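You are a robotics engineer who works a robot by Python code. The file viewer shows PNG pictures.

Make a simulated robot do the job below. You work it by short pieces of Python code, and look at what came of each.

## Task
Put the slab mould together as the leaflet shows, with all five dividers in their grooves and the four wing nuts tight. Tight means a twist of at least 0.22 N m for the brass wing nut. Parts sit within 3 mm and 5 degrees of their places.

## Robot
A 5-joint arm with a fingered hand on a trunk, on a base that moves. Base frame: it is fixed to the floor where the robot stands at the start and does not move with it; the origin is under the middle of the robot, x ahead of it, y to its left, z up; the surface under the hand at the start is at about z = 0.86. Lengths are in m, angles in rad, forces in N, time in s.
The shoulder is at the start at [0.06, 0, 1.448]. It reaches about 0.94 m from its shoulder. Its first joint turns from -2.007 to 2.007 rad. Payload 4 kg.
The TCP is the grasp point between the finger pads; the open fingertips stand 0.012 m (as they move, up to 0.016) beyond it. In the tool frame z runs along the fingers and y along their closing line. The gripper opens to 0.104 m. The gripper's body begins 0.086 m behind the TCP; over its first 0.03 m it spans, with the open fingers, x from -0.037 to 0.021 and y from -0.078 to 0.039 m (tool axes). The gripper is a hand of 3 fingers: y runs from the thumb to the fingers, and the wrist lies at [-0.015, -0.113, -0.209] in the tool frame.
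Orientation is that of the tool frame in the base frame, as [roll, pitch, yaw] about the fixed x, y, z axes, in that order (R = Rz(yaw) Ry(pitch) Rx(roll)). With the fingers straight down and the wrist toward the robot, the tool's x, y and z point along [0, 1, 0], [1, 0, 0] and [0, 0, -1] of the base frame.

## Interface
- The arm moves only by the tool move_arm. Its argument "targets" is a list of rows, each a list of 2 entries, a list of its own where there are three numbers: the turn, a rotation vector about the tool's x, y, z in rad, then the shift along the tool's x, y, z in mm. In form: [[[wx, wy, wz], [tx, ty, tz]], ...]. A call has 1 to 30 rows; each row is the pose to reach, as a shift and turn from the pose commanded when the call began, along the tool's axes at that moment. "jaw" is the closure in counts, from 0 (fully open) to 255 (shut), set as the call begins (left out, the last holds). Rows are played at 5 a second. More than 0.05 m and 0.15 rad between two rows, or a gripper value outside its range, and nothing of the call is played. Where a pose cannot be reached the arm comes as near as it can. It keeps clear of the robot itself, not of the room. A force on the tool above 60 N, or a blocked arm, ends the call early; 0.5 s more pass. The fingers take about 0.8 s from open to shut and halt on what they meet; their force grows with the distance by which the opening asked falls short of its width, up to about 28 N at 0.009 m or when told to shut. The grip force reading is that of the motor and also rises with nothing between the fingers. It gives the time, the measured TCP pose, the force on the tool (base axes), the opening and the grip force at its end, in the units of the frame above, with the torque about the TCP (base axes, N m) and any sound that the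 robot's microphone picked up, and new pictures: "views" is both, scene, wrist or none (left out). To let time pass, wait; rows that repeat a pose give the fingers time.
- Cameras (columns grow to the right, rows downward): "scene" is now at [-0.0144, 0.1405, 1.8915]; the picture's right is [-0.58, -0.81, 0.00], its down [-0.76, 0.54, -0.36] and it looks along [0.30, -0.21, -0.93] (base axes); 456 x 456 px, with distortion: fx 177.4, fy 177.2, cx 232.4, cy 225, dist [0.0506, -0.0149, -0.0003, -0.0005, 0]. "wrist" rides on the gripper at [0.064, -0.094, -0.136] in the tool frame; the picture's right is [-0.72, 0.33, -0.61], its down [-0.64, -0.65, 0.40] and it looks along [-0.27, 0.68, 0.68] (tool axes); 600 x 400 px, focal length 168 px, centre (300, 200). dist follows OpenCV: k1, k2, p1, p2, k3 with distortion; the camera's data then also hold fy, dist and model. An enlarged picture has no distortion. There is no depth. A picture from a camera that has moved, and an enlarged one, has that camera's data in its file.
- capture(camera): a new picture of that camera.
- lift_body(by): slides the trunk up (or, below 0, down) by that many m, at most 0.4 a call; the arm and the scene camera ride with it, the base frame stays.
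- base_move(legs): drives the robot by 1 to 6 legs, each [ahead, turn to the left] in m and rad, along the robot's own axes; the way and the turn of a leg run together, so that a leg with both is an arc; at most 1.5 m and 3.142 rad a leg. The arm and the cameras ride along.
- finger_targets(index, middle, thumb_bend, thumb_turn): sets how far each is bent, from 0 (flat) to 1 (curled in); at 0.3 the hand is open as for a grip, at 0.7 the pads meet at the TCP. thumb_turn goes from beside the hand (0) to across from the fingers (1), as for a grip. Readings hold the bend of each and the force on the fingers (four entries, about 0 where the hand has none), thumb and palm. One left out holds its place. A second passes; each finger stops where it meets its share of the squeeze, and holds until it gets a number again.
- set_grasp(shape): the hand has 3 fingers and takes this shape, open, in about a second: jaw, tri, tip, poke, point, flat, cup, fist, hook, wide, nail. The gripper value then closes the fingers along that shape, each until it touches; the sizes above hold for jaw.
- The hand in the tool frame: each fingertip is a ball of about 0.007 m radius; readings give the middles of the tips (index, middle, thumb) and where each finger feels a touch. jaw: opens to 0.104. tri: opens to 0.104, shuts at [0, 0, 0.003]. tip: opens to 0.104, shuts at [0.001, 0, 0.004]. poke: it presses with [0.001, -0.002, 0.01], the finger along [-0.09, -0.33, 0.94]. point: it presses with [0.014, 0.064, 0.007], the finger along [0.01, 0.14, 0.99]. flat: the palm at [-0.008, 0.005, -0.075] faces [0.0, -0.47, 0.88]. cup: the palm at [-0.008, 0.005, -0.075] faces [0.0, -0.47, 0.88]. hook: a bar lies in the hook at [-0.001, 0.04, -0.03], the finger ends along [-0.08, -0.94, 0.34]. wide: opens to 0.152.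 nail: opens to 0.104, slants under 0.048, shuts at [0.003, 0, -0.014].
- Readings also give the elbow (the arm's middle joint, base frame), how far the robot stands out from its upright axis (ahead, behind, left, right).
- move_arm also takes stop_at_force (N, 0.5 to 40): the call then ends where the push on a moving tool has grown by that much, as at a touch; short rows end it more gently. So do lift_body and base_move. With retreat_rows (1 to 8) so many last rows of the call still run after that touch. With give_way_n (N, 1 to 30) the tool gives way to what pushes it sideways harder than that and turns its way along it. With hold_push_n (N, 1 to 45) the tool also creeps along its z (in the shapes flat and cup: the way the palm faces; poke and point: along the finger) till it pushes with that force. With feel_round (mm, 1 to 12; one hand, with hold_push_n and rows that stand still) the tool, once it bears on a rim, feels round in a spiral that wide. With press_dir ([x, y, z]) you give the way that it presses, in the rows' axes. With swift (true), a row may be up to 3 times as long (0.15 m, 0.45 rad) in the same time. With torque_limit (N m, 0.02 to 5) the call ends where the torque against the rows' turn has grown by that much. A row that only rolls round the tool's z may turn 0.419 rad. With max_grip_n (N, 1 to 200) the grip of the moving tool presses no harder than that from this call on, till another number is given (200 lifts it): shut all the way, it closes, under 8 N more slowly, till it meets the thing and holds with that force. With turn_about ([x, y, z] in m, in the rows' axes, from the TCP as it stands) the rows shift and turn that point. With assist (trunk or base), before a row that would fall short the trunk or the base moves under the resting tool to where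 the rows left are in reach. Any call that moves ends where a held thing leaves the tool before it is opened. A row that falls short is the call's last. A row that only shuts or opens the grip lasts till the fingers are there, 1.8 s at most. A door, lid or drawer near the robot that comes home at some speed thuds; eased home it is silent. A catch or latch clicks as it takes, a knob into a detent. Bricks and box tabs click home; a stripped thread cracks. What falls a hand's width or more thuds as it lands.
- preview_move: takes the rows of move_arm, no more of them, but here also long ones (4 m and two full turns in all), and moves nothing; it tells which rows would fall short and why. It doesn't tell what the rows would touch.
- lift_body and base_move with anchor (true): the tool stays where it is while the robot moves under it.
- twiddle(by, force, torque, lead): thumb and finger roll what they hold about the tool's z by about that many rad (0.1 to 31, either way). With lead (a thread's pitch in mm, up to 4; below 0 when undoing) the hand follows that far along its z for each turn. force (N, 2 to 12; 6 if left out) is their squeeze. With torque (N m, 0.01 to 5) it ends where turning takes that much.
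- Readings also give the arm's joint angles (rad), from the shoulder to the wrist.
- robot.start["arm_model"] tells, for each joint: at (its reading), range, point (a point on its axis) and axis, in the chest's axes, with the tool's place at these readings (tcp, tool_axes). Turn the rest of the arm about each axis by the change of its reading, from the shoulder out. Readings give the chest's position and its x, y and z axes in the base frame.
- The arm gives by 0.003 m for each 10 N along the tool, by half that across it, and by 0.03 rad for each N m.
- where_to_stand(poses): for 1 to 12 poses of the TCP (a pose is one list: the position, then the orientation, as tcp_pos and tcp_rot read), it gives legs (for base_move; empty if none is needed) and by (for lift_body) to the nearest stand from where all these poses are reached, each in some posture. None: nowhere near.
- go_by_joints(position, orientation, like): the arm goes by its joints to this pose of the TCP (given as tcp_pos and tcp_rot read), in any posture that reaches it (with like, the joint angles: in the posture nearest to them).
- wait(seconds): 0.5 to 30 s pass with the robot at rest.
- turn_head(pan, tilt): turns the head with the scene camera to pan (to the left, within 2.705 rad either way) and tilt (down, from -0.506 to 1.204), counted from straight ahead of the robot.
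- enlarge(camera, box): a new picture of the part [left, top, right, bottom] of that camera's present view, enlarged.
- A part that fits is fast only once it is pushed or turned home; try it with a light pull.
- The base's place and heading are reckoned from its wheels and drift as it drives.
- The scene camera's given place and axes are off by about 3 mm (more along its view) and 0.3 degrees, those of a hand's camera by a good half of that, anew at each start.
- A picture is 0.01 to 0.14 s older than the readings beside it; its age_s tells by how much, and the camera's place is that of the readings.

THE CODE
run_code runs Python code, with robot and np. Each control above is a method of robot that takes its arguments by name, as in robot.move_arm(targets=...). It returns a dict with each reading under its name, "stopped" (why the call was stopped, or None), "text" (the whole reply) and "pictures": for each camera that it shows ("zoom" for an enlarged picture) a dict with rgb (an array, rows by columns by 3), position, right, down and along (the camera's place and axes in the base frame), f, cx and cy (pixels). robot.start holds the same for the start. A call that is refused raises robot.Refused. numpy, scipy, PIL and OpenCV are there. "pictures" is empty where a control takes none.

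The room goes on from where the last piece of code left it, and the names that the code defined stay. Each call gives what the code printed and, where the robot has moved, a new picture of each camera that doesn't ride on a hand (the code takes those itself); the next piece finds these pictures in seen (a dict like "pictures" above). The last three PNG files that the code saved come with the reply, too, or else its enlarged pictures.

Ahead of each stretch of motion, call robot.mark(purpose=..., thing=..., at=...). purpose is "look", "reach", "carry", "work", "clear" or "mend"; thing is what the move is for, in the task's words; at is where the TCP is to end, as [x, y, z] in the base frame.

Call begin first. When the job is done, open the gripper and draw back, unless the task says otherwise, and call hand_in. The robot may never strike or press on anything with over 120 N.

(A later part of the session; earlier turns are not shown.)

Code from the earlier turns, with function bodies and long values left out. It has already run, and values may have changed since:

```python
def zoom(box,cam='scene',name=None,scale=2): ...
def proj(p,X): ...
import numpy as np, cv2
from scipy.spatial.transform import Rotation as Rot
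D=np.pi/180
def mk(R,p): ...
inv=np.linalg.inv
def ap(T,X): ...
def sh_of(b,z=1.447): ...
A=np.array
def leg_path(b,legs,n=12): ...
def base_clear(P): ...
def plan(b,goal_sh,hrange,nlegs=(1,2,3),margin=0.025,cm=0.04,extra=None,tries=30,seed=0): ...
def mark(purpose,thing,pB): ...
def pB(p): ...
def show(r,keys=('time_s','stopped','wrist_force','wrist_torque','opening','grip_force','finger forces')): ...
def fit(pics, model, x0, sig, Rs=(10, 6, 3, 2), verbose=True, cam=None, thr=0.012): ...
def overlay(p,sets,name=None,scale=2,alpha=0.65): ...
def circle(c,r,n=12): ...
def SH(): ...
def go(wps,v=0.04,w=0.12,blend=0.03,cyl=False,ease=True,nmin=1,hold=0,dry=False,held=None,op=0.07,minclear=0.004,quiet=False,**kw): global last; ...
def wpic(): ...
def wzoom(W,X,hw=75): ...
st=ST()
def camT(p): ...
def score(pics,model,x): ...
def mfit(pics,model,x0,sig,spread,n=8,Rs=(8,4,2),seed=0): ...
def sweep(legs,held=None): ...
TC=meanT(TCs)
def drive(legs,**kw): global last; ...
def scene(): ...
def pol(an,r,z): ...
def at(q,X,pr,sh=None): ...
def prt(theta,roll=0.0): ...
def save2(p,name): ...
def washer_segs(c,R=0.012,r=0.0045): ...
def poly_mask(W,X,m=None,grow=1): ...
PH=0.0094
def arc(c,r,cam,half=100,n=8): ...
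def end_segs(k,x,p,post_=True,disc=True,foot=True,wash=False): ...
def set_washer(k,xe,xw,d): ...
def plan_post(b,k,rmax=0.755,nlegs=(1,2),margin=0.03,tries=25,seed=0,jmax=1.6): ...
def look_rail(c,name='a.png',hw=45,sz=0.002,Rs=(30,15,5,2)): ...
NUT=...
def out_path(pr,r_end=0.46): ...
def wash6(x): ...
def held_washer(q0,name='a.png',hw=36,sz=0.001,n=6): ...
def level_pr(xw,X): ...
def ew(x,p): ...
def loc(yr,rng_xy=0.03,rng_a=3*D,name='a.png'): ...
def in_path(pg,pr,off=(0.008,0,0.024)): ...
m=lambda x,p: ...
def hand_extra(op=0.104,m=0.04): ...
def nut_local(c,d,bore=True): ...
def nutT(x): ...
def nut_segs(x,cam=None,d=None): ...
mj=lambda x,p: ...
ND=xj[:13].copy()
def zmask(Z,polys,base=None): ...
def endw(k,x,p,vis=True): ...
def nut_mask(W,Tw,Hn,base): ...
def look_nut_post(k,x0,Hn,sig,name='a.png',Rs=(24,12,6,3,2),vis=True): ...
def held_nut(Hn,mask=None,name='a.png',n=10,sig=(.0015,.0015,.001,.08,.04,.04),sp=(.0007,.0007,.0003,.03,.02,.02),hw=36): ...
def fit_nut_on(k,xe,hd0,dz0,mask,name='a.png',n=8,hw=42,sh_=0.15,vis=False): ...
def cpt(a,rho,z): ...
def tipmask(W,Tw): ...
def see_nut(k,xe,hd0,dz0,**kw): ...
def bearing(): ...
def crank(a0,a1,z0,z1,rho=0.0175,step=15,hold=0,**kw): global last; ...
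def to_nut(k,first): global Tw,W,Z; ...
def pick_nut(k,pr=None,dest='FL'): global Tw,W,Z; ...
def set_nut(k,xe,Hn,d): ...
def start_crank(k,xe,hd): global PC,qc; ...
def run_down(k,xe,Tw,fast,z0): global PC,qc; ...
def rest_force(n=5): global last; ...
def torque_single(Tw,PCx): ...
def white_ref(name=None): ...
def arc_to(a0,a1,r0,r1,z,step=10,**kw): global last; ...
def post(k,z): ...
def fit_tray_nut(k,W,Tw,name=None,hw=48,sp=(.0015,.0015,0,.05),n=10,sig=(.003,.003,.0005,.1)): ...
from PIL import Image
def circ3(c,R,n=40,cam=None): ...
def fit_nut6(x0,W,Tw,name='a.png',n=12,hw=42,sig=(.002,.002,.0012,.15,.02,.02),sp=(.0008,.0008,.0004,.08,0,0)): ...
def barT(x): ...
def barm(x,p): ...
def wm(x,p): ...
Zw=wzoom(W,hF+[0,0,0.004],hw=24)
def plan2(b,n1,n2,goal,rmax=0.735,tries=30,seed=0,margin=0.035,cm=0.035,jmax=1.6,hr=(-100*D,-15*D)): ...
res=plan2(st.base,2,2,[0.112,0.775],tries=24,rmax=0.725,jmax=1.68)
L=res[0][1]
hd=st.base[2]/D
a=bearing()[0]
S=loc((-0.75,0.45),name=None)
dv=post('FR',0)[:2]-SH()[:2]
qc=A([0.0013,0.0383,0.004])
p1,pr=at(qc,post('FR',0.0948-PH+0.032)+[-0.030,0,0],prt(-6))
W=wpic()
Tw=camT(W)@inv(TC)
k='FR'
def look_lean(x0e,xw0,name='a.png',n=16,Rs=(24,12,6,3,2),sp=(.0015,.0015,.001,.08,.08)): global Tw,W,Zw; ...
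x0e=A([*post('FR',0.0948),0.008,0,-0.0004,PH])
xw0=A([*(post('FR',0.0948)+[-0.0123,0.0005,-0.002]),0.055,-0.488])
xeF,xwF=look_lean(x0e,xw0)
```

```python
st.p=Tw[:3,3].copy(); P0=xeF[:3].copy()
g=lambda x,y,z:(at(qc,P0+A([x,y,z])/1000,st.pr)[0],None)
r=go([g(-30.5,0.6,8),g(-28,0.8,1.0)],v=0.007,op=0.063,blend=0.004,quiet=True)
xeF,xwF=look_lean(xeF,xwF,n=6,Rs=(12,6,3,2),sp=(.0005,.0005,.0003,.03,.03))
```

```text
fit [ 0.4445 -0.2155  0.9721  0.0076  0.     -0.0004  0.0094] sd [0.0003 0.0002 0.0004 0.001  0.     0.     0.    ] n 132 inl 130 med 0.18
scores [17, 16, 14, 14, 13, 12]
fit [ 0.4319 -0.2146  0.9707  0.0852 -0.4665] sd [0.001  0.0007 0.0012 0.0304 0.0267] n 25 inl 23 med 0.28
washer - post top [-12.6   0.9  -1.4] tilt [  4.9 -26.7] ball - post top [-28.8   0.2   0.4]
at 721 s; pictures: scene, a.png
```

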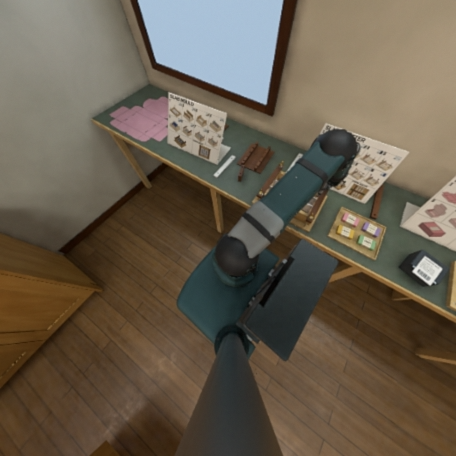

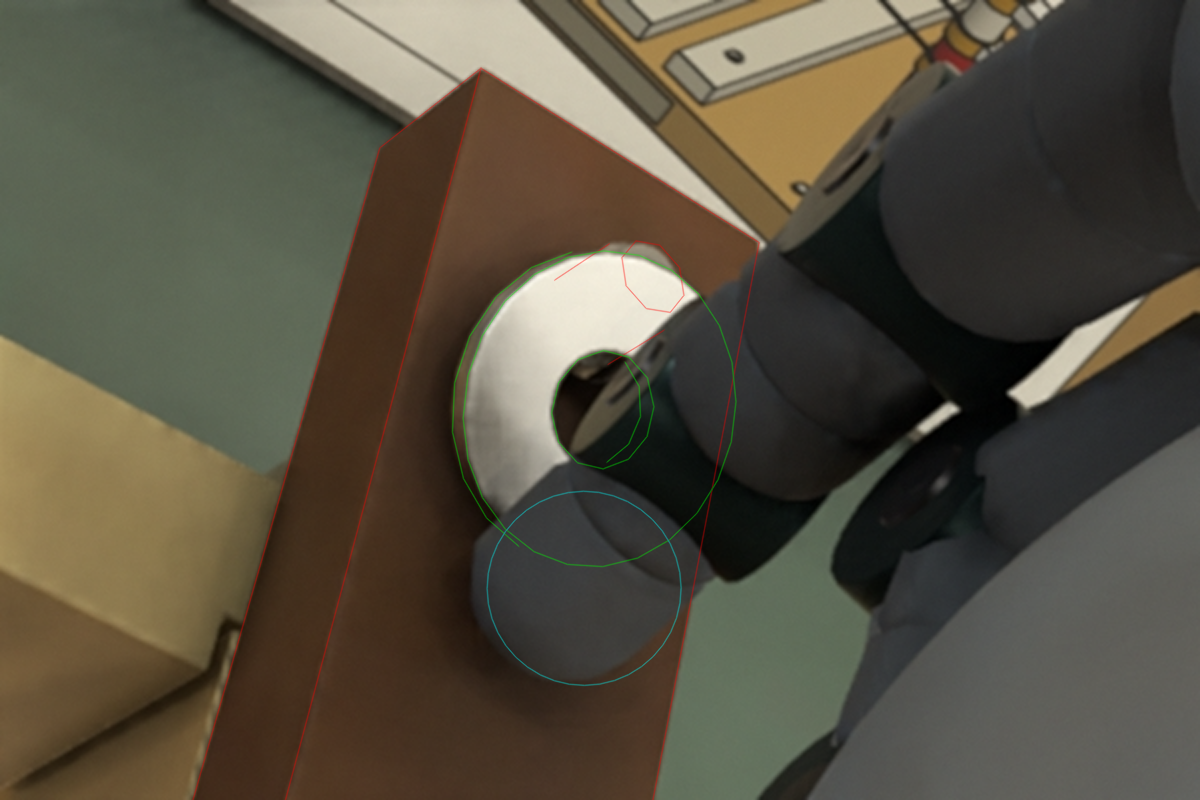

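```python
st.p=Tw[:3,3].copy(); P0=xeF[:3].copy()
r=go([g(-19.5,0.2,0.7)],v=0.0018,op=0.063,stop_at_force=3,ease=False,quiet=True); show(r)
xw1=xwF.copy(); xw1[:3]+=[0.005,0,0.001]; xw1[4]=-33*D
xeF,xwF=look_lean(xeF,xw1,n=20,Rs=(12,6,3,2),sp=(.0015,.001,.0005,.06,.04))
```

```text
tcp [ 0.3885 -0.2068  0.9815] rpy [  0.17   5.88 -13.91] base [-0.2682 -0.1217] 85.04 chest z 1.3097 {'time_s': 722.8, 'stopped': None, 'wrist_force': [0.1, 0.3, 0.0], 'wrist_torque': [0.01, 0.01, 0.0], 'opening': 0.0636, 'grip_force': 0.1, 'finger forces': [0.1, 0.0, 0.0, 0.0, 0.1, 0.0]}
   joints allow a turn about the tool's z of : [0.0, 0.0]
fit [ 0.4444 -0.2149  0.9722  0.0089  0.     -0.0004  0.0094] sd [0.0003 0.0002 0.0003 0.001  0.     0.     0.    ] n 126 inl 124 med 0.16
scores [11, 10, 10, 10, 9, 9, 9, 9, 8, 8, 8, 8, 8, 7, 7, 7, 7, 6, 5, 5]
fit [ 0.4359 -0.2143  0.9733 -0.3298 -0.4989] sd [0.0011 0.0007 0.0014 0.0481 0.0763] n 17 inl 16 med 0.22
washer - post top [-8.5  0.6  1. ] tilt [-18.9 -28.6] ball - post top [-19.7  -0.4   0.4]
at 723 s; pictures: scene, a.png
```

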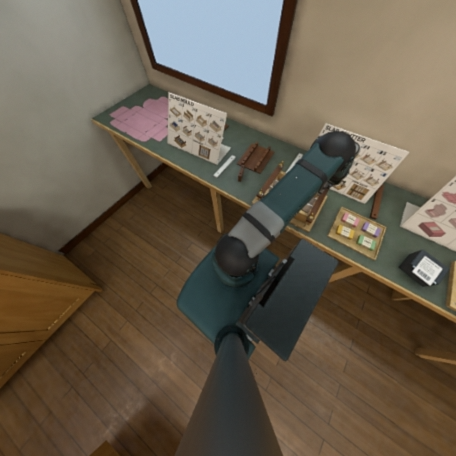

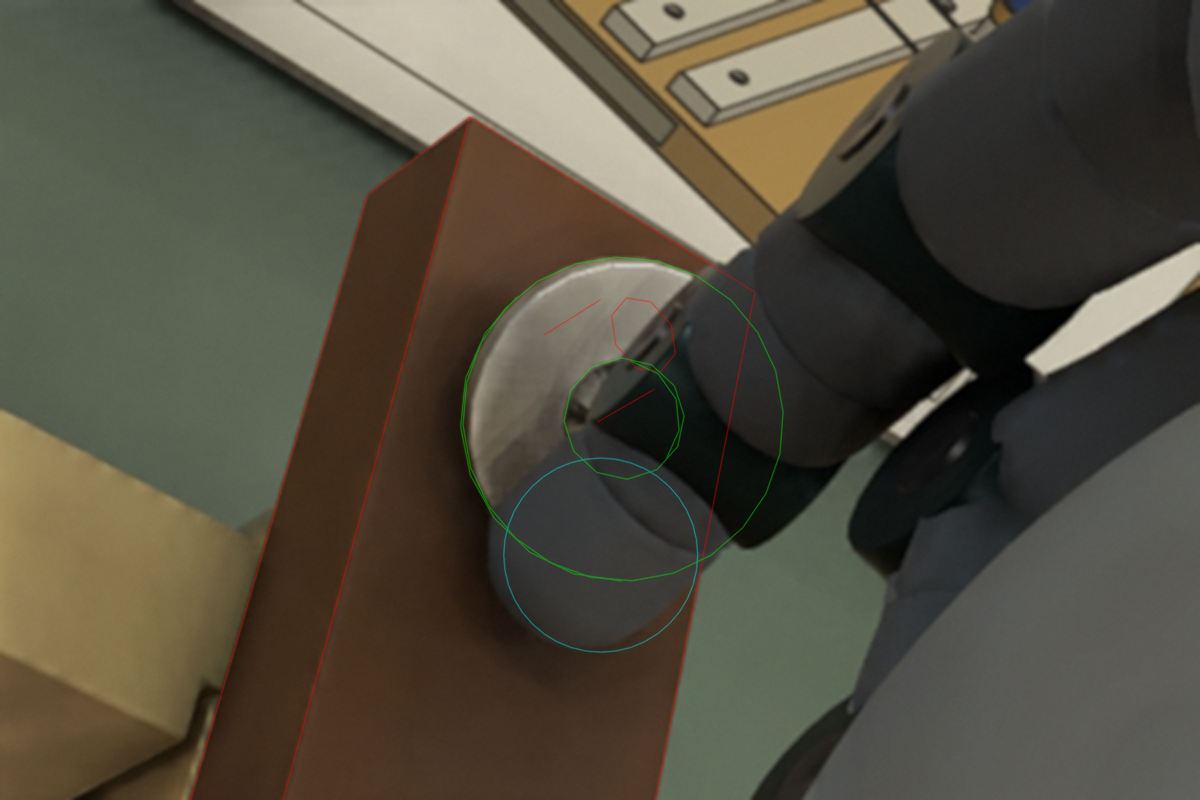

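```python
Z=wzoom(W,xwF[:3],hw=24); Z['mask']=tipmask(W,Tw)
im=Z['rgb'].astype(float)/255; Image.fromarray((np.clip(im,0,1)**0.7*255).astype(np.uint8)).resize((1200,800),Image.BICUBIC).save('b.png')
def wT(x): # washer with its low edge on the bar: x,y centre, direction of the low point, tilt
    n=A([np.sin(x[3])*np.cos(x[2]),np.sin(x[3])*np.sin(x[2]),np.cos(x[3])]); e1=A([np.cos(x[3])*np.cos(x[2]),np.cos(x[3])*np.sin(x[2]),-np.sin(x[3])])
    return mk(np.c_[e1,np.cross(n,e1),n],xeF[:3]+[x[0],x[1],-PH+0.012*np.sin(x[3])+0.0018*np.cos(x[3])])
def wm2(x,p):
    T=wT(x); c=ap(inv(T),p['position']); b=A([0,0,-0.0018])
    return ap(T,np.vstack([washer_segs(np.zeros(3)),arc(b,0.012,c,70,8),arc(b,0.0045,-c,60,4)]))
rng=np.random.default_rng(0); out=[]
for i in range(40):
    x=fit([Z],wm2,A([-0.008,0,180*D,33*D])+rng.normal(size=4)*[.0015,.0015,.3,.07],[.003,.003,.5,.15],(16,8,3,2),verbose=False); out.append((score([Z],wm2,x),x))
out.sort(key=lambda t:-t[0])
for s_,x in out[:8]: print(round(s_,1),(x[:2]*1000).round(1),(x[2:]/D).round(1))
overlay(Z,[end_segs(k,xeF,Z,True,True,False),wm2(out[0][1],Z)],'a.png',alpha=0.4)
S=scene(); u=proj(S,post('FR',0.09)); Zs=pB(zoom([int(u[0]-20),int(u[1]-20),int(u[0]+20),int(u[1]+20)],cam='scene')); save2(Zs,'c.png')
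```

```text
27.6 [-7.3  0. ] [185.7  35.9]
27.3 [-7.3  0. ] [185.7  36. ]
27.2 [-7.3  0. ] [185.9  36. ]
26.2 [-7.3 -0. ] [186.6  34.5]
24.4 [-7.3 -0.1] [186.8  32.9]
24.2 [-7.3 -0.1] [186.8  33.3]
24.1 [-7.3 -0.1] [187.1  33.1]
23.9 [-7.4  0. ] [182.1  37.8]
at 723 s; pictures: b.png, a.png, c.png
```

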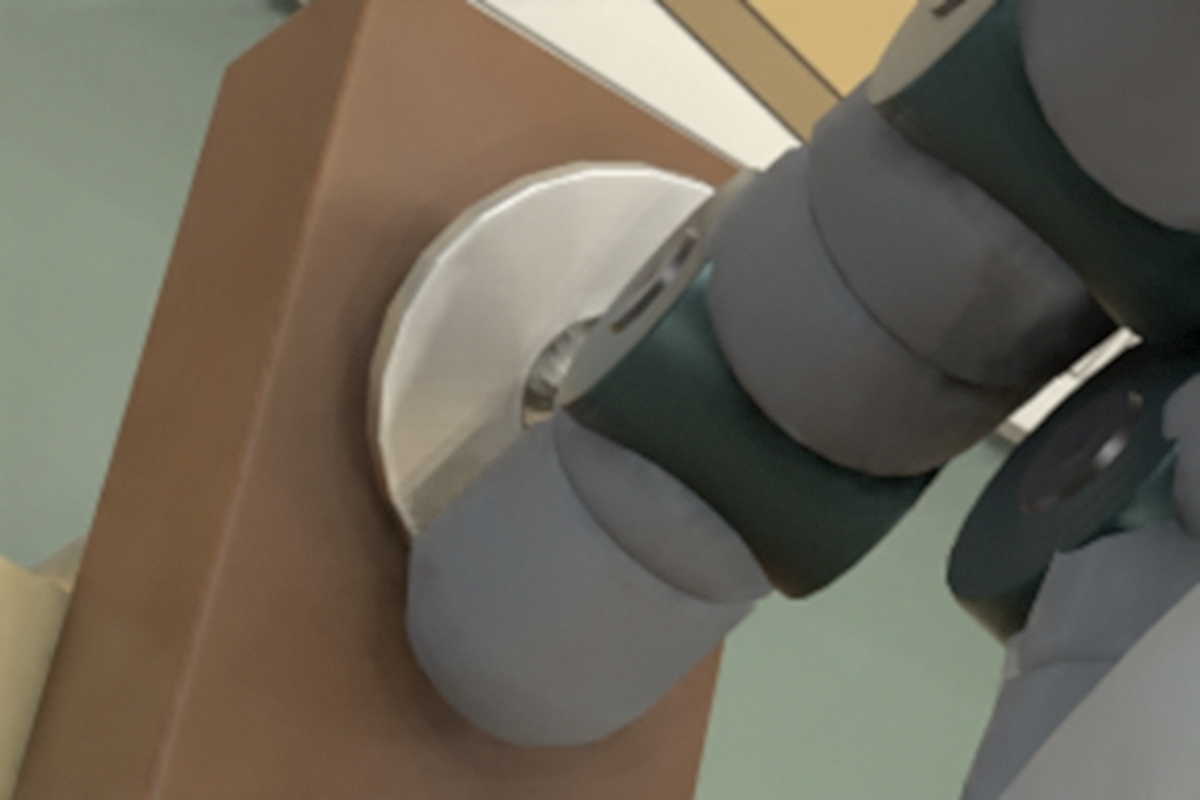

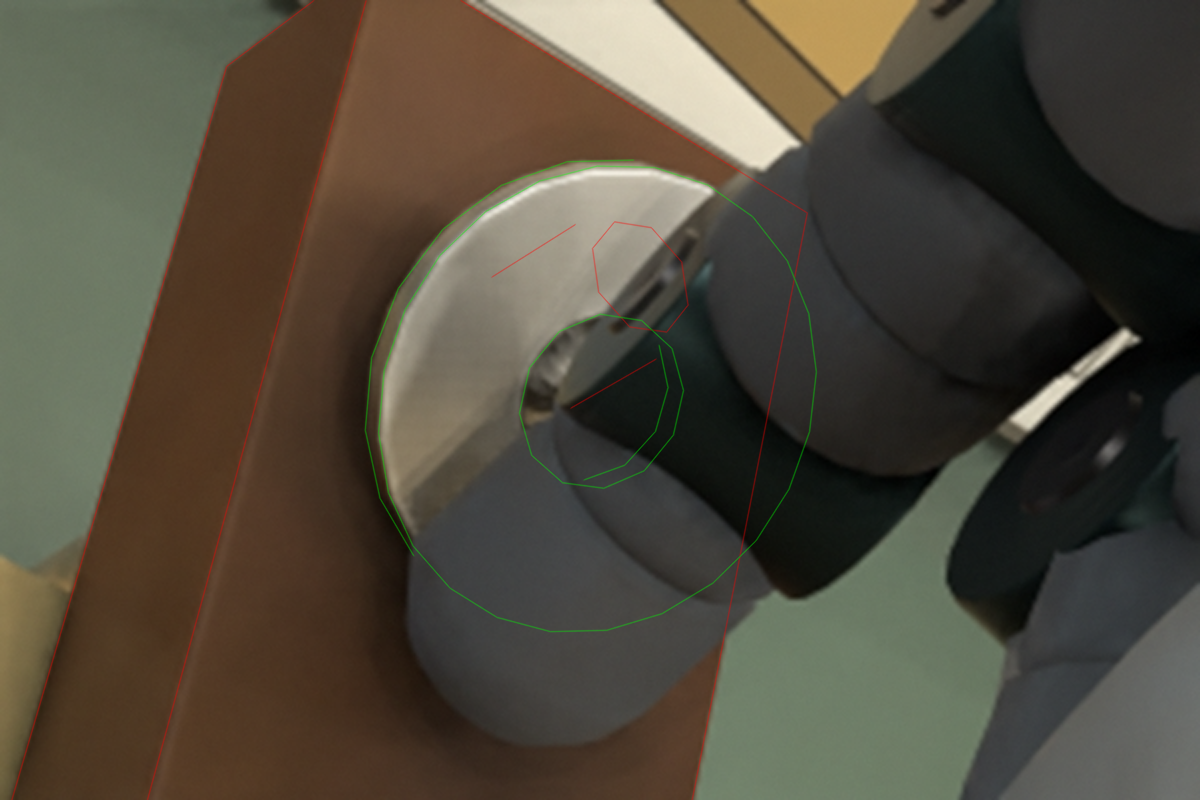

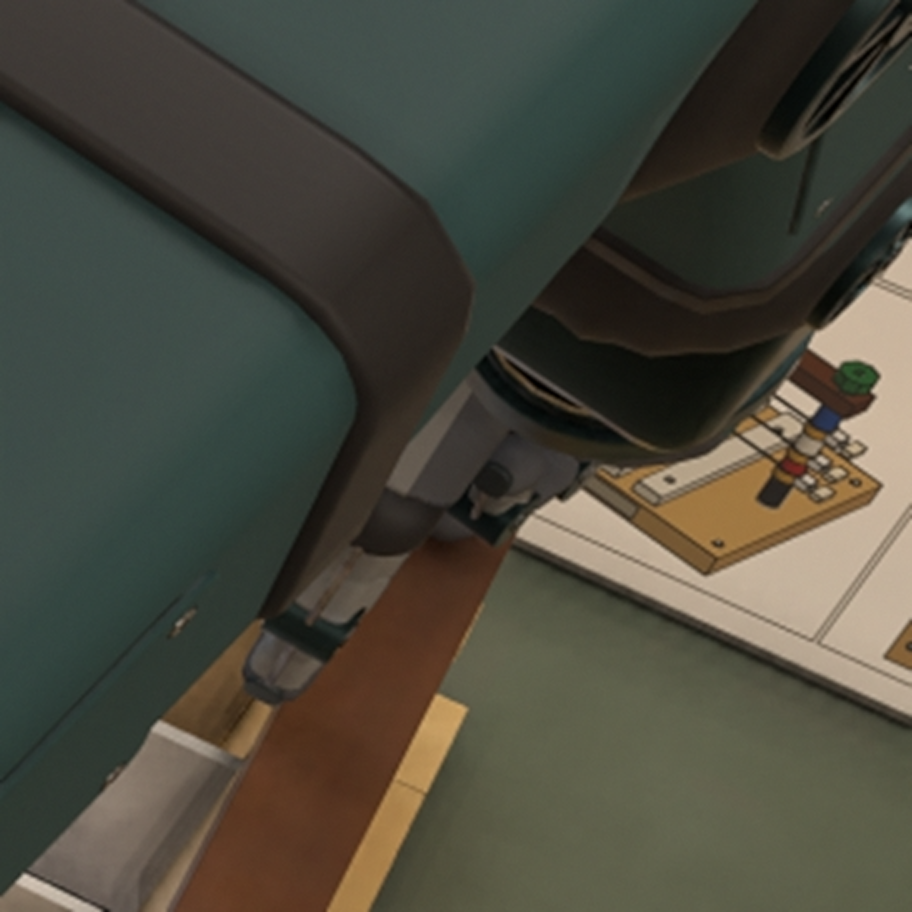

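```python
st.p=Tw[:3,3].copy(); P0=xeF[:3].copy()
r=go([g(-13.3,-0.4,0.5)],v=0.0012,op=0.063,stop_at_force=2,ease=False,quiet=True); show(r)
def look_w2(x0,n=30,sp=(.0015,.001,.3,.2),hw=26):
    global W,Tw,xeF
    W=wpic(); Tw=camT(W)@inv(TC); m0=tipmask(W,Tw)
    Zp=wzoom(W,xeF[:3]-[0.005,0,0.004],hw=45); Zq=wzoom(W,xeF[:3]+[-0.06,0,-0.015],hw=75)
    Zp['mask']=Zq['mask']=poly_mask(W,ap(wT(x0),circle([0,0,0],0.0135,16)[:,0]),m0.copy())
    xeF=fit([Zp,Zq],lambda x,p:end_segs(k,x,p,False,False),xeF,[.005,.005,.0015,.02,1e-5,1e-5,1e-5],(14,6,3,2))
    Z=wzoom(W,wT(x0)[:3,3],hw=hw); Z['mask']=m0; rng=np.random.default_rng(0); out=[]
    for i in range(n):
        x=fit([Z],wm2,x0+(i>0)*rng.normal(size=4)*A(sp),[.003,.003,.5,.25],(16,8,3,2),verbose=False); out.append((score([Z],wm2,x),x))
    out.sort(key=lambda t:-t[0])
    for s_,x in out[:4]: print(round(s_,1),(x[:2]*1000).round(1),(x[2:]/D).round(1))
    overlay(Z,[end_segs(k,xeF,Z,True,True,False),wm2(out[0][1],Z)],'a.png',alpha=0.35)
    print('ball - post top',((ap(Tw,qc)-xeF[:3])*1000).round(1)); return out[0][1]
xw2=look_w2(A([-0.001,0,183*D,20*D]))
```

```text
tcp [ 0.3942 -0.2091  0.982 ] rpy [  0.17   5.88 -13.91] base [-0.2685 -0.1217] 85.04 chest z 1.3097 {'time_s': 724.3, 'stopped': None, 'wrist_force': [-0.9, 0.9, 1.9], 'wrist_torque': [-0.06, -0.01, -0.02], 'opening': 0.0624, 'grip_force': 0.0, 'finger forces': [1.5, 0.1, 0.1, 0.0, 0.1, 0.0]}
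   touch : [[0.0033, 0.041, 0.0124], None, None]
   joints allow a turn about the tool's z of : [0.0, 0.0]
fit [ 0.4446 -0.2146  0.9732  0.0097  0.     -0.0004  0.0094] sd [0.0003 0.0001 0.0003 0.0009 0.     0.     0.    ] n 130 inl 129 med 0.19
26.1 [-1.6  0.7] [185.1  34.7]
25.6 [-1.3  0.3] [182.7  30.3]
25.5 [-1.4  0.4] [182.5  31.7]
25.3 [-1.6  0.7] [184.8  34.9]
ball - post top [-12.8  -1.    1.1]
at 724 s; pictures: scene, a.png
```

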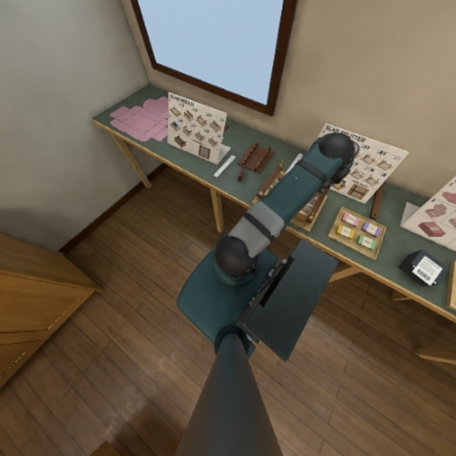

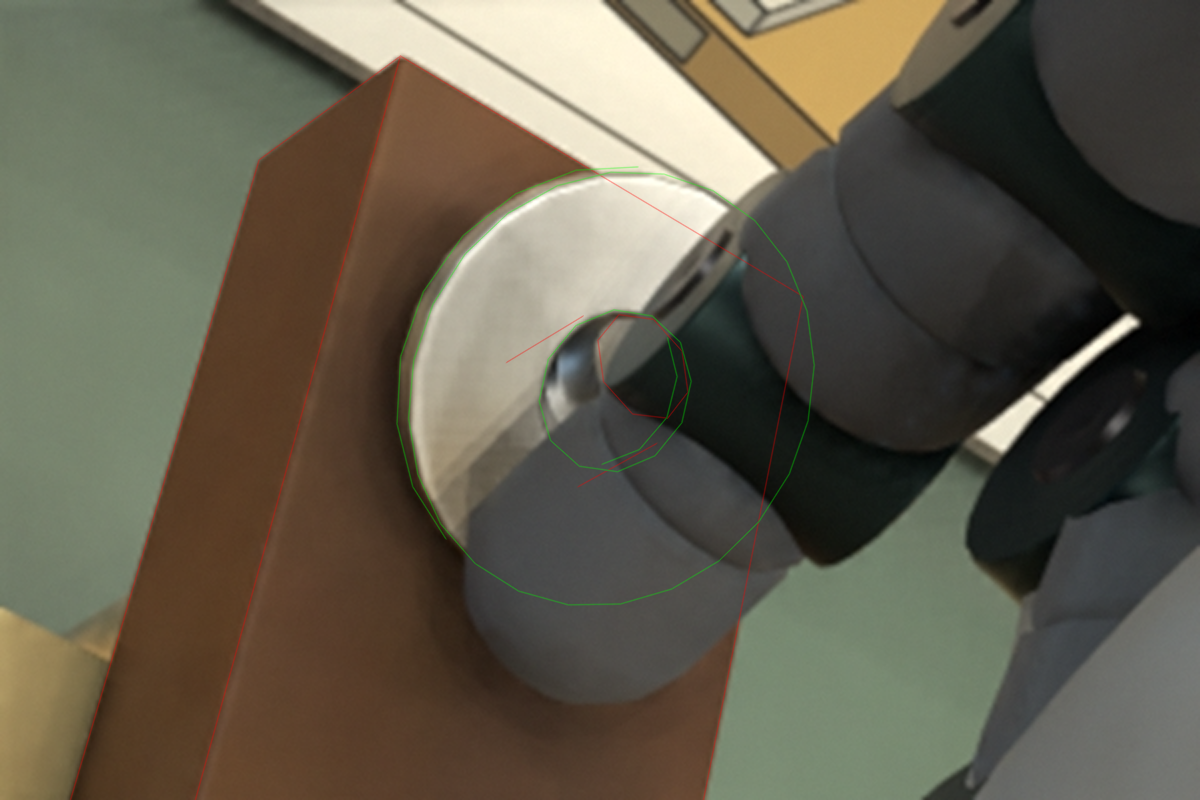

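```python
st.p=Tw[:3,3].copy(); P0=xeF[:3].copy()
r=go([g(-14,-1,6),g(-16,-1,18)],v=0.005,op=0.063,blend=0.002,quiet=True); show(r)
xw2=look_w2(A([-0.0005,0,183*D,15*D]),sp=(.001,.0007,.3,.25))
```

```text
tcp [ 0.3923 -0.2077  0.9977] rpy [  0.17   5.88 -13.91] base [-0.2682 -0.1217] 85.04 chest z 1.3097 {'time_s': 726.0, 'stopped': None, 'wrist_force': [-0.2, 0.4, -0.1], 'wrist_torque': [0.0, 0.02, 0.02], 'opening': 0.0644, 'grip_force': 0.1, 'finger forces': [0.0, 0.1, 0.0, 0.0, 0.1, 0.1]}
   joints allow a turn about the tool's z of : [0.0, 0.0]
fit [ 0.4465 -0.216   0.9727  0.0102  0.     -0.0004  0.0094] sd [0.0003 0.0001 0.0003 0.0008 0.     0.     0.    ] n 135 inl 135 med 0.13
27.3 [-0.9  0.1] [178.4   1.3]
26.6 [-1.   0.2] [205.3   1.5]
26.5 [-1.   0.2] [192.6   1.6]
26.3 [-0.9  0.1] [172.4   1.3]
ball - post top [-17.1  -0.4  17.2]
at 726 s; pictures: scene, a.png
```

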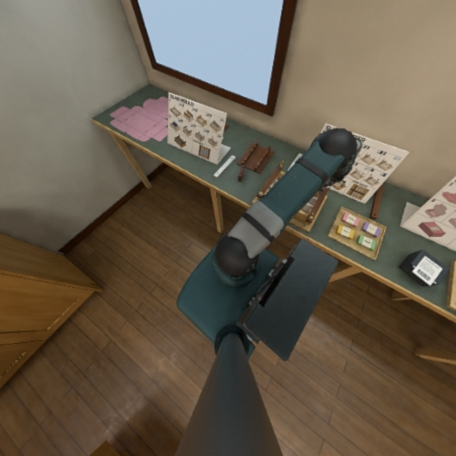

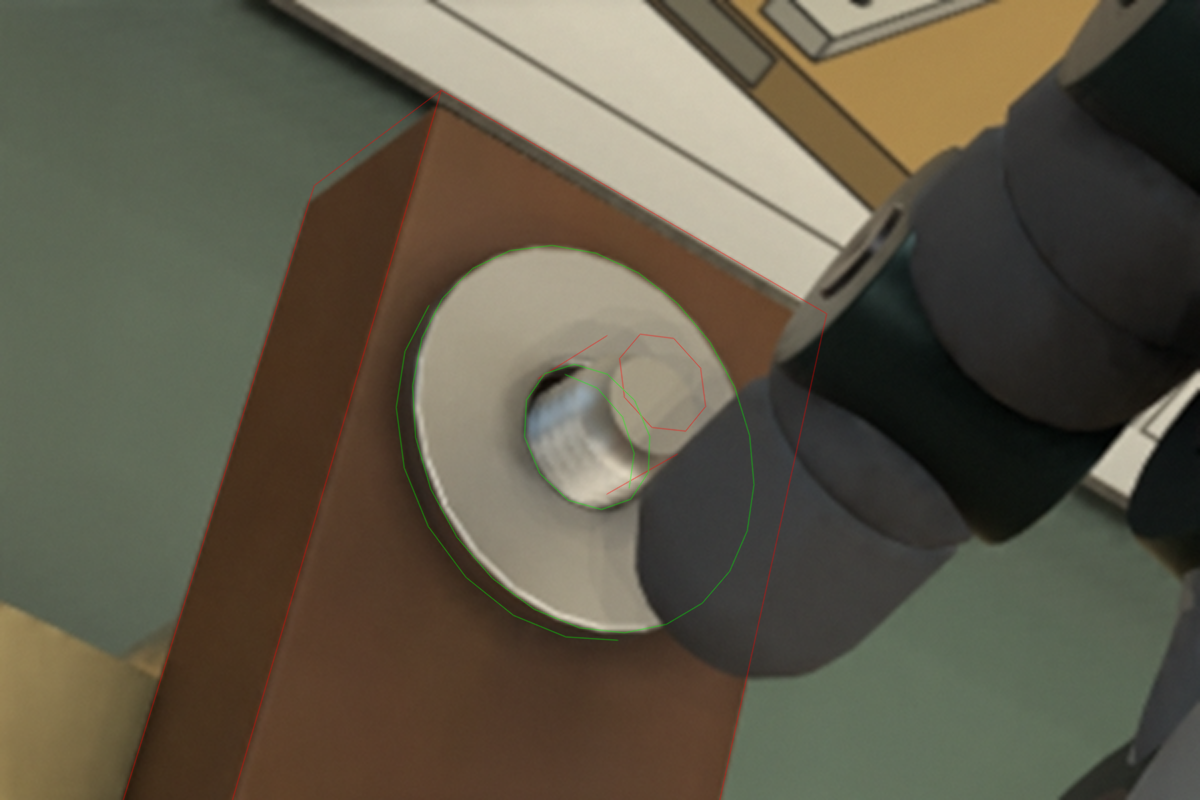

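```python
sh=SH(); hd=st.base[2]/D
mark('reach','wing nut',[0.62,0.776,0.90])
r=go([(st.p+[-0.004,0,0.03],None),(pol(hd-94,0.43,1.05),prt(0))],v=0.05,cyl=True,op=0.063,blend=0.015)
legs=plan(st.base,[0.116,0.765],(-45*D,-10*D),nlegs=(2,),margin=0.03,cm=0.035,tries=14,extra=hand_extra(op=0.063,m=0.04))
sweep(legs)
```

```text
rows 8 Lmax 0.583 qmin [ 1.68  0.48  1.38 -0.39 -0.  ] qmax [1.73 0.99 2.4  0.23 0.  ] {}
tcp [ 0.1578 -0.1289  1.0487] rpy [ -0.    -0.15 -10.83] base [-0.2684 -0.1217] 85.04 chest z 1.3097 {'time_s': 728.0, 'stopped': None, 'wrist_force': [-0.2, -0.2, -0.2], 'wrist_torque': [0.03, 0.0, -0.01], 'opening': 0.0644, 'grip_force': 0.0, 'finger forces': [0.0, 0.1, 0.0, 0.1, 0.1, 0.0]}
   joints allow a turn about the tool's z of : [0.0, 0.0]
  meas-cmd mm [-2.8  0.1 -1.3] deg [-0.03 -0.15  0.14] q [ 1.676  0.487  2.41  -0.405 -0.002]
legs [[0.848, -0.245], [0.189, -1.54]] end [0.059 0.783] hd -17.2 clear 0.030 col 0.085 cost 7.7
sweep {'mould leaflet': 0.038, 'splitter leaflet': 0.363, 'mailer leaflet': 0.598, 'wall': 0.388, 'frame': 0.382} hand ends [-0.04   0.364  1.05 ]
at 728 s; pictures: scene
```

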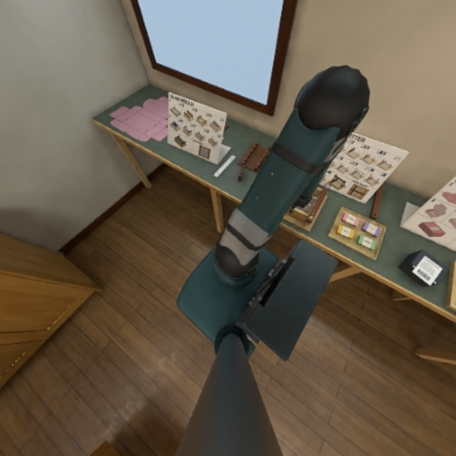

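```python
r=drive(legs[:1]*A([[0.97,0.97]]))
S=loc((-0.1,1.2),name='a.png')
l2=plan(st.base,[0.116,0.765],(-45*D,-5*D),nlegs=(1,2),margin=0.028,cm=0.035,tries=12,extra=hand_extra(op=0.063,m=0.035))
sweep(l2)
```

```text
odometry minus plan mm [-6.  -6.3] deg 0.58
tcp [0.3121 0.5746 1.0492] rpy [  0.06  -0.09 -24.65] base [-0.1019  0.6814] 71.42 chest z 1.3101 {'time_s': 732.4, 'stopped': None, 'wrist_force': [0.3, 0.2, -0.3], 'opening': 0.0644, 'grip_force': 0.1}
fit [ 0.0085  0.0067 -0.013 ] sd [0.0002 0.0002 0.0003] n 375 inl 287 med 0.43
  seen offset mm [8.5 6.7] deg -0.75
[-0.1104  0.6745] 72.17 [-0.092   0.7316  1.3101] clear [0.054]
legs [[0.172, -1.085], [0.045, -0.432]] end [0.058 0.78 ] hd -14.7 clear 0.028 col 0.092 cost 4.3
sweep {'mould leaflet': 0.051, 'splitter leaflet': 0.535, 'mailer leaflet': 1.037, 'wall': 0.402, 'frame': 0.396} hand ends [-0.022  0.358  1.05 ]
at 732 s; pictures: scene, a.png
```

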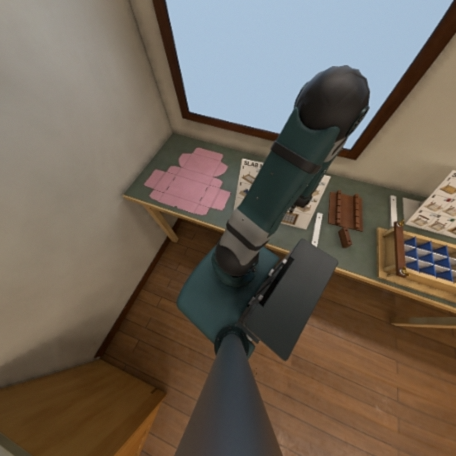

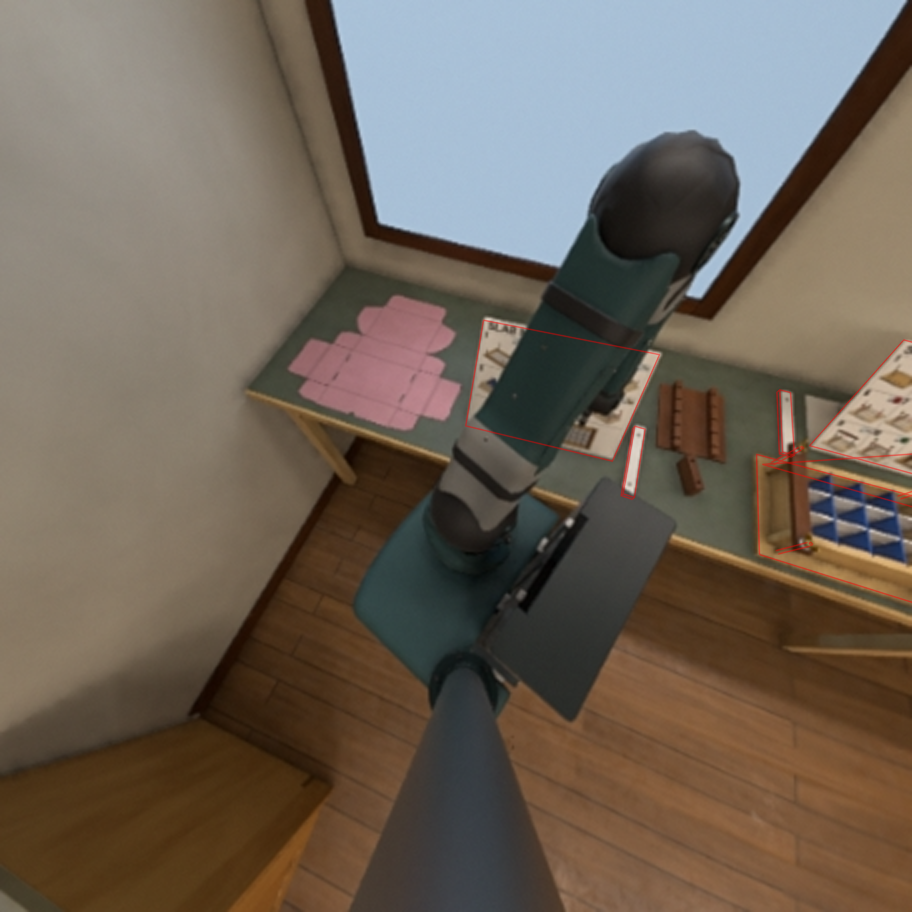

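```python
best=None
for a_ in np.arange(0.18,0.26,0.005):
    for t_ in np.arange(-1.7,-1.1,0.02):
        P=leg_path(st.base,A([[a_,t_]]),10); c,col=base_clear(P); s_=sh_of(P[-1])
        if c.min()>0.029 and col.min()>0.035:
            e=np.linalg.norm(s_[:2]-[0.116,0.770])
            if best is None or e<best[0]: best=(e,a_,t_,P[-1],s_,c.min())
print(best); l2=A([[best[1],best[2]]]); sweep(l2)
r=drive(l2)
S=loc((-0.3,0.9),name=None); save2(S,'a.png')
```

```text
(np.float64(0.004265021356665662), np.float64(0.21500000000000002), np.float64(-1.3799999999999997), array([ 0.0567,  0.7815, -0.1205]), array([0.1162, 0.7743, 1.447 ]), np.float64(0.029638109479814156))
sweep {'mould leaflet': 0.051, 'splitter leaflet': 0.534, 'mailer leaflet': 1.036, 'wall': 0.402, 'frame': 0.396} hand ends [0.035 0.352 1.05 ]
  odometry minus plan mm [ 0.1 -0.9] deg -1.51
tcp [0.0347 0.3548 1.0478] rpy [  -0.11   -0.15 -102.94] base [0.0567 0.7815] -6.90 chest z 1.3099 {'time_s': 736.3, 'stopped': None, 'wrist_force': [-0.3, 1.0, -1.3], 'opening': 0.0644, 'grip_force': 0.1}
fit [-0.0005  0.0006  0.008 ] sd [0.0001 0.0002 0.0003] n 295 inl 207 med 0.53
  seen offset mm [-0.5  0.6] deg 0.46
[0.0571 0.7809] -7.36 [0.1166 0.7732 1.3099] clear [0.029]
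at 736 s; pictures: scene, a.png
```

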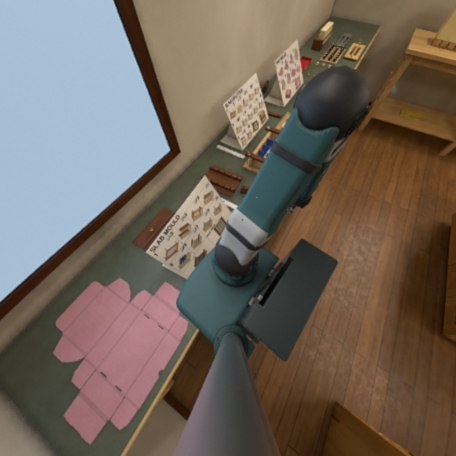

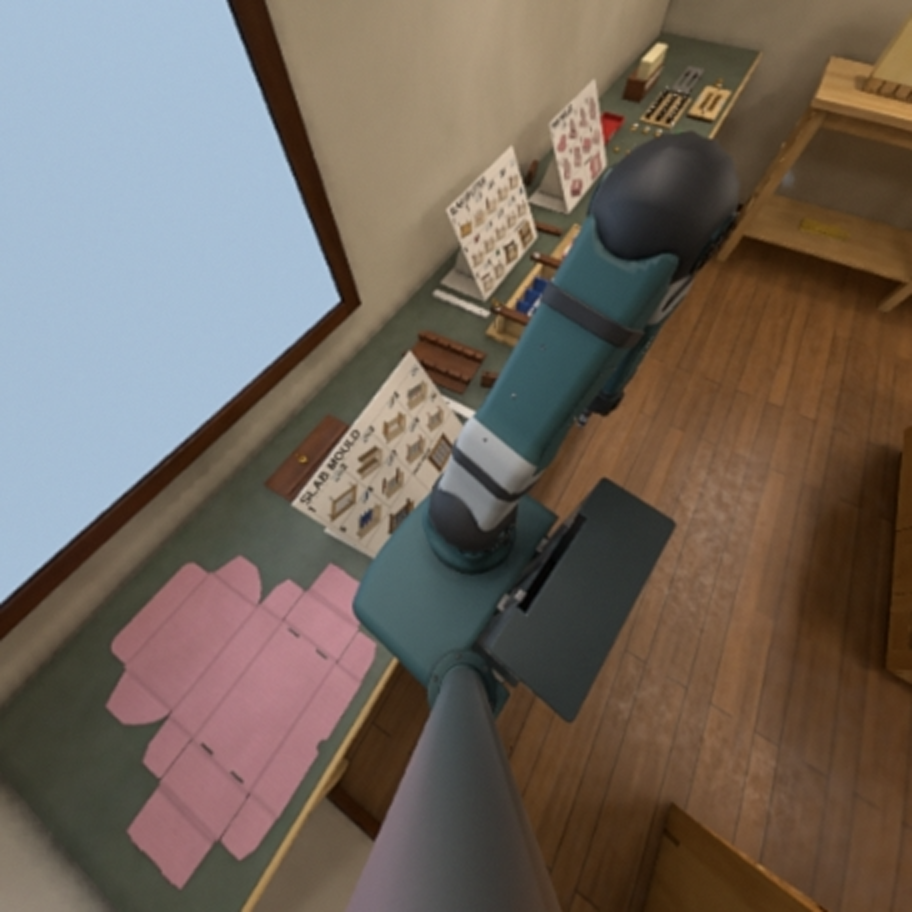

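```python
u=proj(S,NUT['N3'][:3]+[0,0,0.01]); Zs=pB(zoom([int(u[0]-14),int(u[1]-14),int(u[0]+14),int(u[1]+14)],cam='scene'))
Sl=nut_local(ap(inv(nutT(NUT['N3'])),Zs['position']),ND); m=lambda x,p:ap(nutT(x),Sl)
xs=mfit([Zs],m,NUT['N3'],[.005,.005,.0003,.15],[.003,.003,0,.08],n=20,Rs=(24,10,4))
overlay(Zs,[m(xs,Zs)],'a.png',alpha=0.4); print(xs,xs[3]/D,NUT['N3'])
sh=SH()
pr=prt(-12); p1,pr=at(qc,xs[:3]+[0.0185*np.cos(-50*D),0.0185*np.sin(-50*D),0.045],pr)
wps=[(pol(-85,0.46,1.045),prt(0)),(pol(-60,0.55,1.04),prt(0)),(pol(-40,0.58,1.02),prt(-4)),(pol(-21,0.545,0.975),prt(-10)),(p1,pr)]
go(wps,v=0.05,cyl=True,op=0.063,blend=0.03,dry=True)
```

```text
scores [34, 34, 34, 34, 34, 27, 17, 17, 16, 16, 16, 15, 15, 14, 13, 13, 13, 12, 11, 11]
fit [ 0.6476  0.7737  0.8699 -0.0368] sd [0.0002 0.0001 0.0003 0.0084] n 50 inl 43 med 0.27
[ 0.6476  0.7737  0.8699 -0.0368] -2.110662951870848 [ 0.64    0.776   0.8699 -0.0262]
rows 21 Lmax 0.485 qmin [-0.07  0.49  1.82 -0.38 -0.  ] qmax [ 1.63  0.93  2.39 -0.02  0.  ] {'mould leaflet': 0.035, 'wall': 0.071, 'frame': 0.069}
every row is in reach
fingertips at the last pose, as now bent (base frame): [[0.887, 0.244, 0.912], [0.86, 0.259, 0.971], [0.834, 0.298, 0.929]]
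at 736 s; pictures: scene, a.png
```

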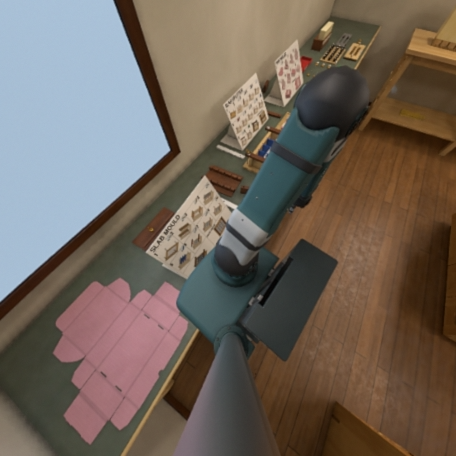

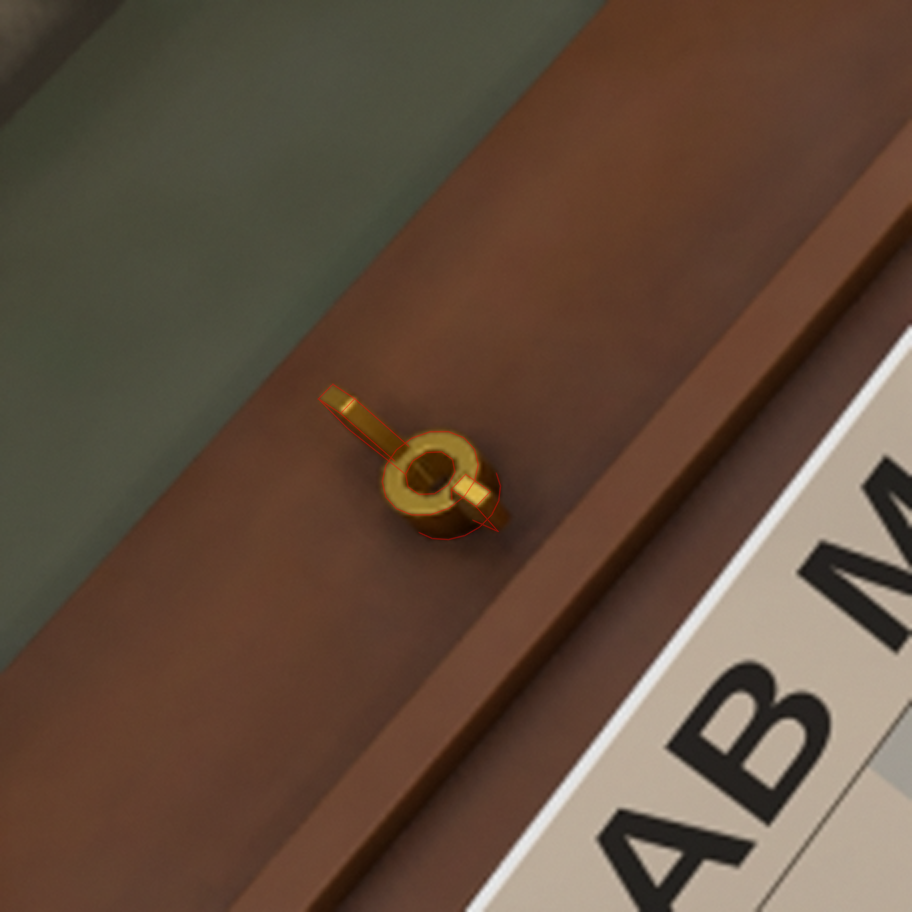

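```python
c0=A([0.644,0.775,0.8697])
p1,pr=at(qc,c0+[0.019*np.cos(-55*D),0.019*np.sin(-55*D),0.042],prt(-12)); wps[-1]=(p1,pr)
mark('reach','wing nut',p1-[0,0,0.028])
r=go(wps,v=0.05,cyl=True,op=0.063,blend=0.03)
W=wpic(); Tw=camT(W)@inv(TC); NUT['N3']=A([*c0,-2*D])
Z=fit_tray_nut('N3',W,Tw,name='a.png',hw=55,sp=(.004,.003,0,.05),n=24,sig=(.005,.005,.0005,.1))
print(NUT['N3'],NUT['N3'][3]/D,(ap(Tw,qc)-NUT['N3'][:3])*1000)
```

```text
rows 21 Lmax 0.485 qmin [-0.07  0.49  1.82 -0.38 -0.  ] qmax [ 1.63  0.94  2.39 -0.02  0.  ] {'mould leaflet': 0.035, 'wall': 0.073, 'frame': 0.071}
tcp [0.6185 0.7621 0.921 ] rpy [ 0.12 11.95 -3.11] base [0.0575 0.7811] -7.37 chest z 1.3099 {'time_s': 740.9, 'stopped': None, 'wrist_force': [0.5, 0.7, -0.6], 'wrist_torque': [0.0, 0.04, -0.02], 'opening': 0.0644, 'grip_force': 0.1, 'finger forces': [0.0, 0.1, 0.1, 0.1, 0.0, 0.0]}
   joints allow a turn about the tool's z of : [0.0, 0.0]
  meas-cmd mm [ 0.2  1.9 -2.6] deg [ 0.11 -0.05  0.07] q [-0.075  0.948  1.904 -0.147  0.   ]
scores [31, 31, 30, 30, 30, 30, 21, 18, 17, 16, 15, 14, 14, 13, 12, 12, 12, 11, 11, 10, 9, 9, 9, 8]
fit [ 0.6476  0.7729  0.8698 -0.0414] sd [0.0002 0.0001 0.0005 0.0064] n 55 inl 43 med 0.43
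[ 0.6476  0.7729  0.8698 -0.0414] -2.3702535315552478 [  7.3256 -11.9369  39.7536]
at 741 s; pictures: scene, a.png
```

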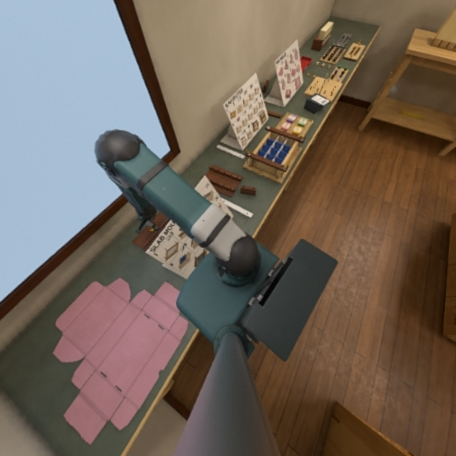

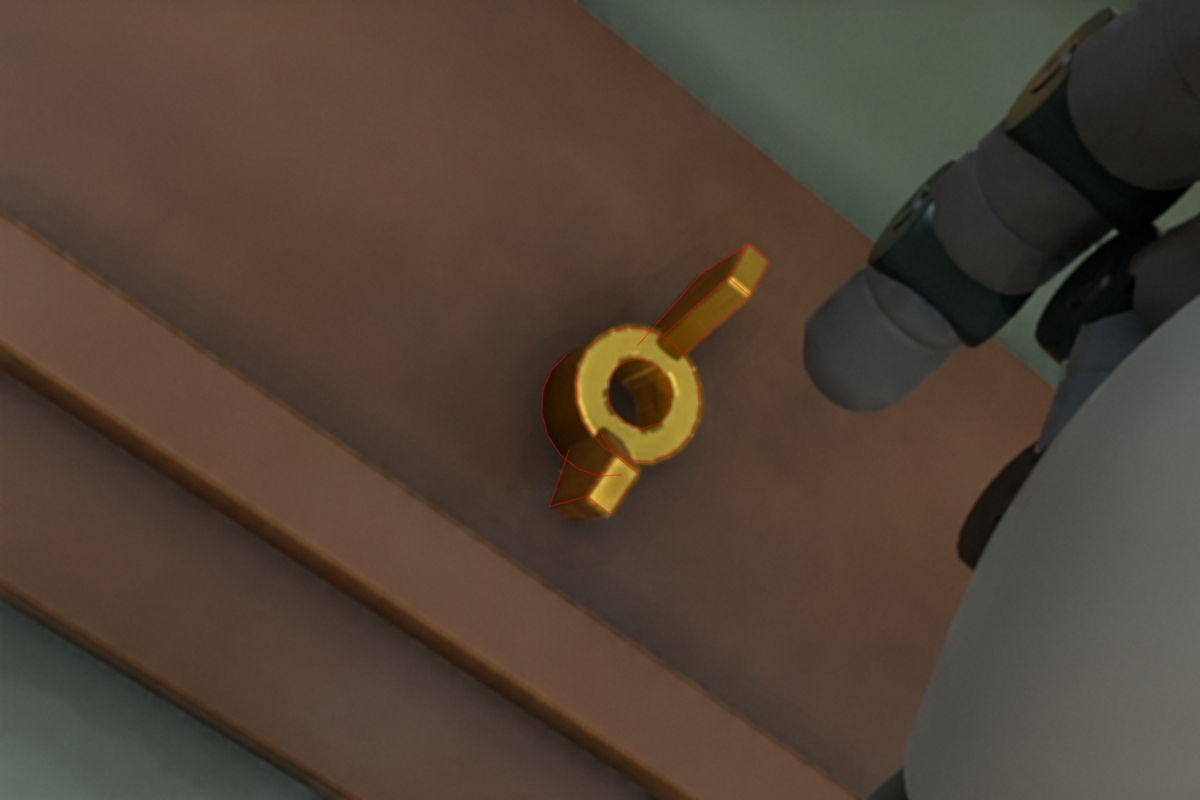

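```python
def onplane(P,uv,z):
    d=P['along']+P['right']*(uv[0]-P['cx'])/P['f']+P['down']*(uv[1]-P['cy'])/P['f']; return P['position']+d*(z-P['position'][2])/d[2]
print('rail edge',onplane(Z,(200,239),0.8763),onplane(Z,(350,332),0.8763),'tray edge',onplane(Z,(400,90),0.8698))
st.p=Tw[:3,3].copy(); PC=NUT['N3'][:3].copy()
g=lambda a,rho,z:(at(qc,cpt(a,rho,z),st.pr)[0],None)
mark('work','wing nut',g(15,0.0175,0.014)[0])
r=go([g(-52,0.0195,0.026),g(-50,0.019,0.015),g(-35,0.018,0.014)],v=0.008,op=0.063,blend=0.003,quiet=True,ease=False,stop_at_force=3)
r=arc_to(-35,16,0.018,0.0175,0.014,step=8,stop_at_force=3)
W=wpic(); Tw=camT(W)@inv(TC); NUT['N3'][3]=40*D
Z=fit_tray_nut('N3',W,Tw,name='a.png',hw=50,sp=(.0015,.0015,0,.15),n=20,sig=(.004,.004,.0005,.2))
print(NUT['N3'],NUT['N3'][3]/D,(ap(Tw,qc)-NUT['N3'][:3])*1000)
```

```text
rail edge [0.6235 0.7908 0.8763] [0.6258 0.7485 0.8763] tray edge [0.6927 0.7656 0.8698]
tcp [0.6275 0.7771 0.8956] rpy [ 0.18 11.95 -1.56] base [0.0576 0.781 ] -7.37 chest z 1.3099 {'time_s': 744.6, 'stopped': None, 'wrist_force': [0.4, -0.4, -0.6], 'wrist_torque': [0.0, -0.02, -0.01], 'opening': 0.0644, 'grip_force': 0.1, 'finger forces': [0.1, 0.0, 0.0, 0.1, 0.0, 0.1]}
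   mean force : [-0.38, 0.12, 0.09]
   joints allow a turn about the tool's z of : [0.0, 0.0]
scores [13, 12, 11, 11, 10, 10, 10, 9, 9, 9, 9, 9, 9, 9, 9, 8, 8, 7, 6, 6]
fit [0.6483 0.7749 0.8697 0.5947] sd [0.0002 0.0002 0.0005 0.0112] n 30 inl 17 med 0.79
[0.6483 0.7749 0.8697 0.5947] 34.07146540840703 [16.7764  2.3702 12.8465]
at 745 s; pictures: scene, a.png
```

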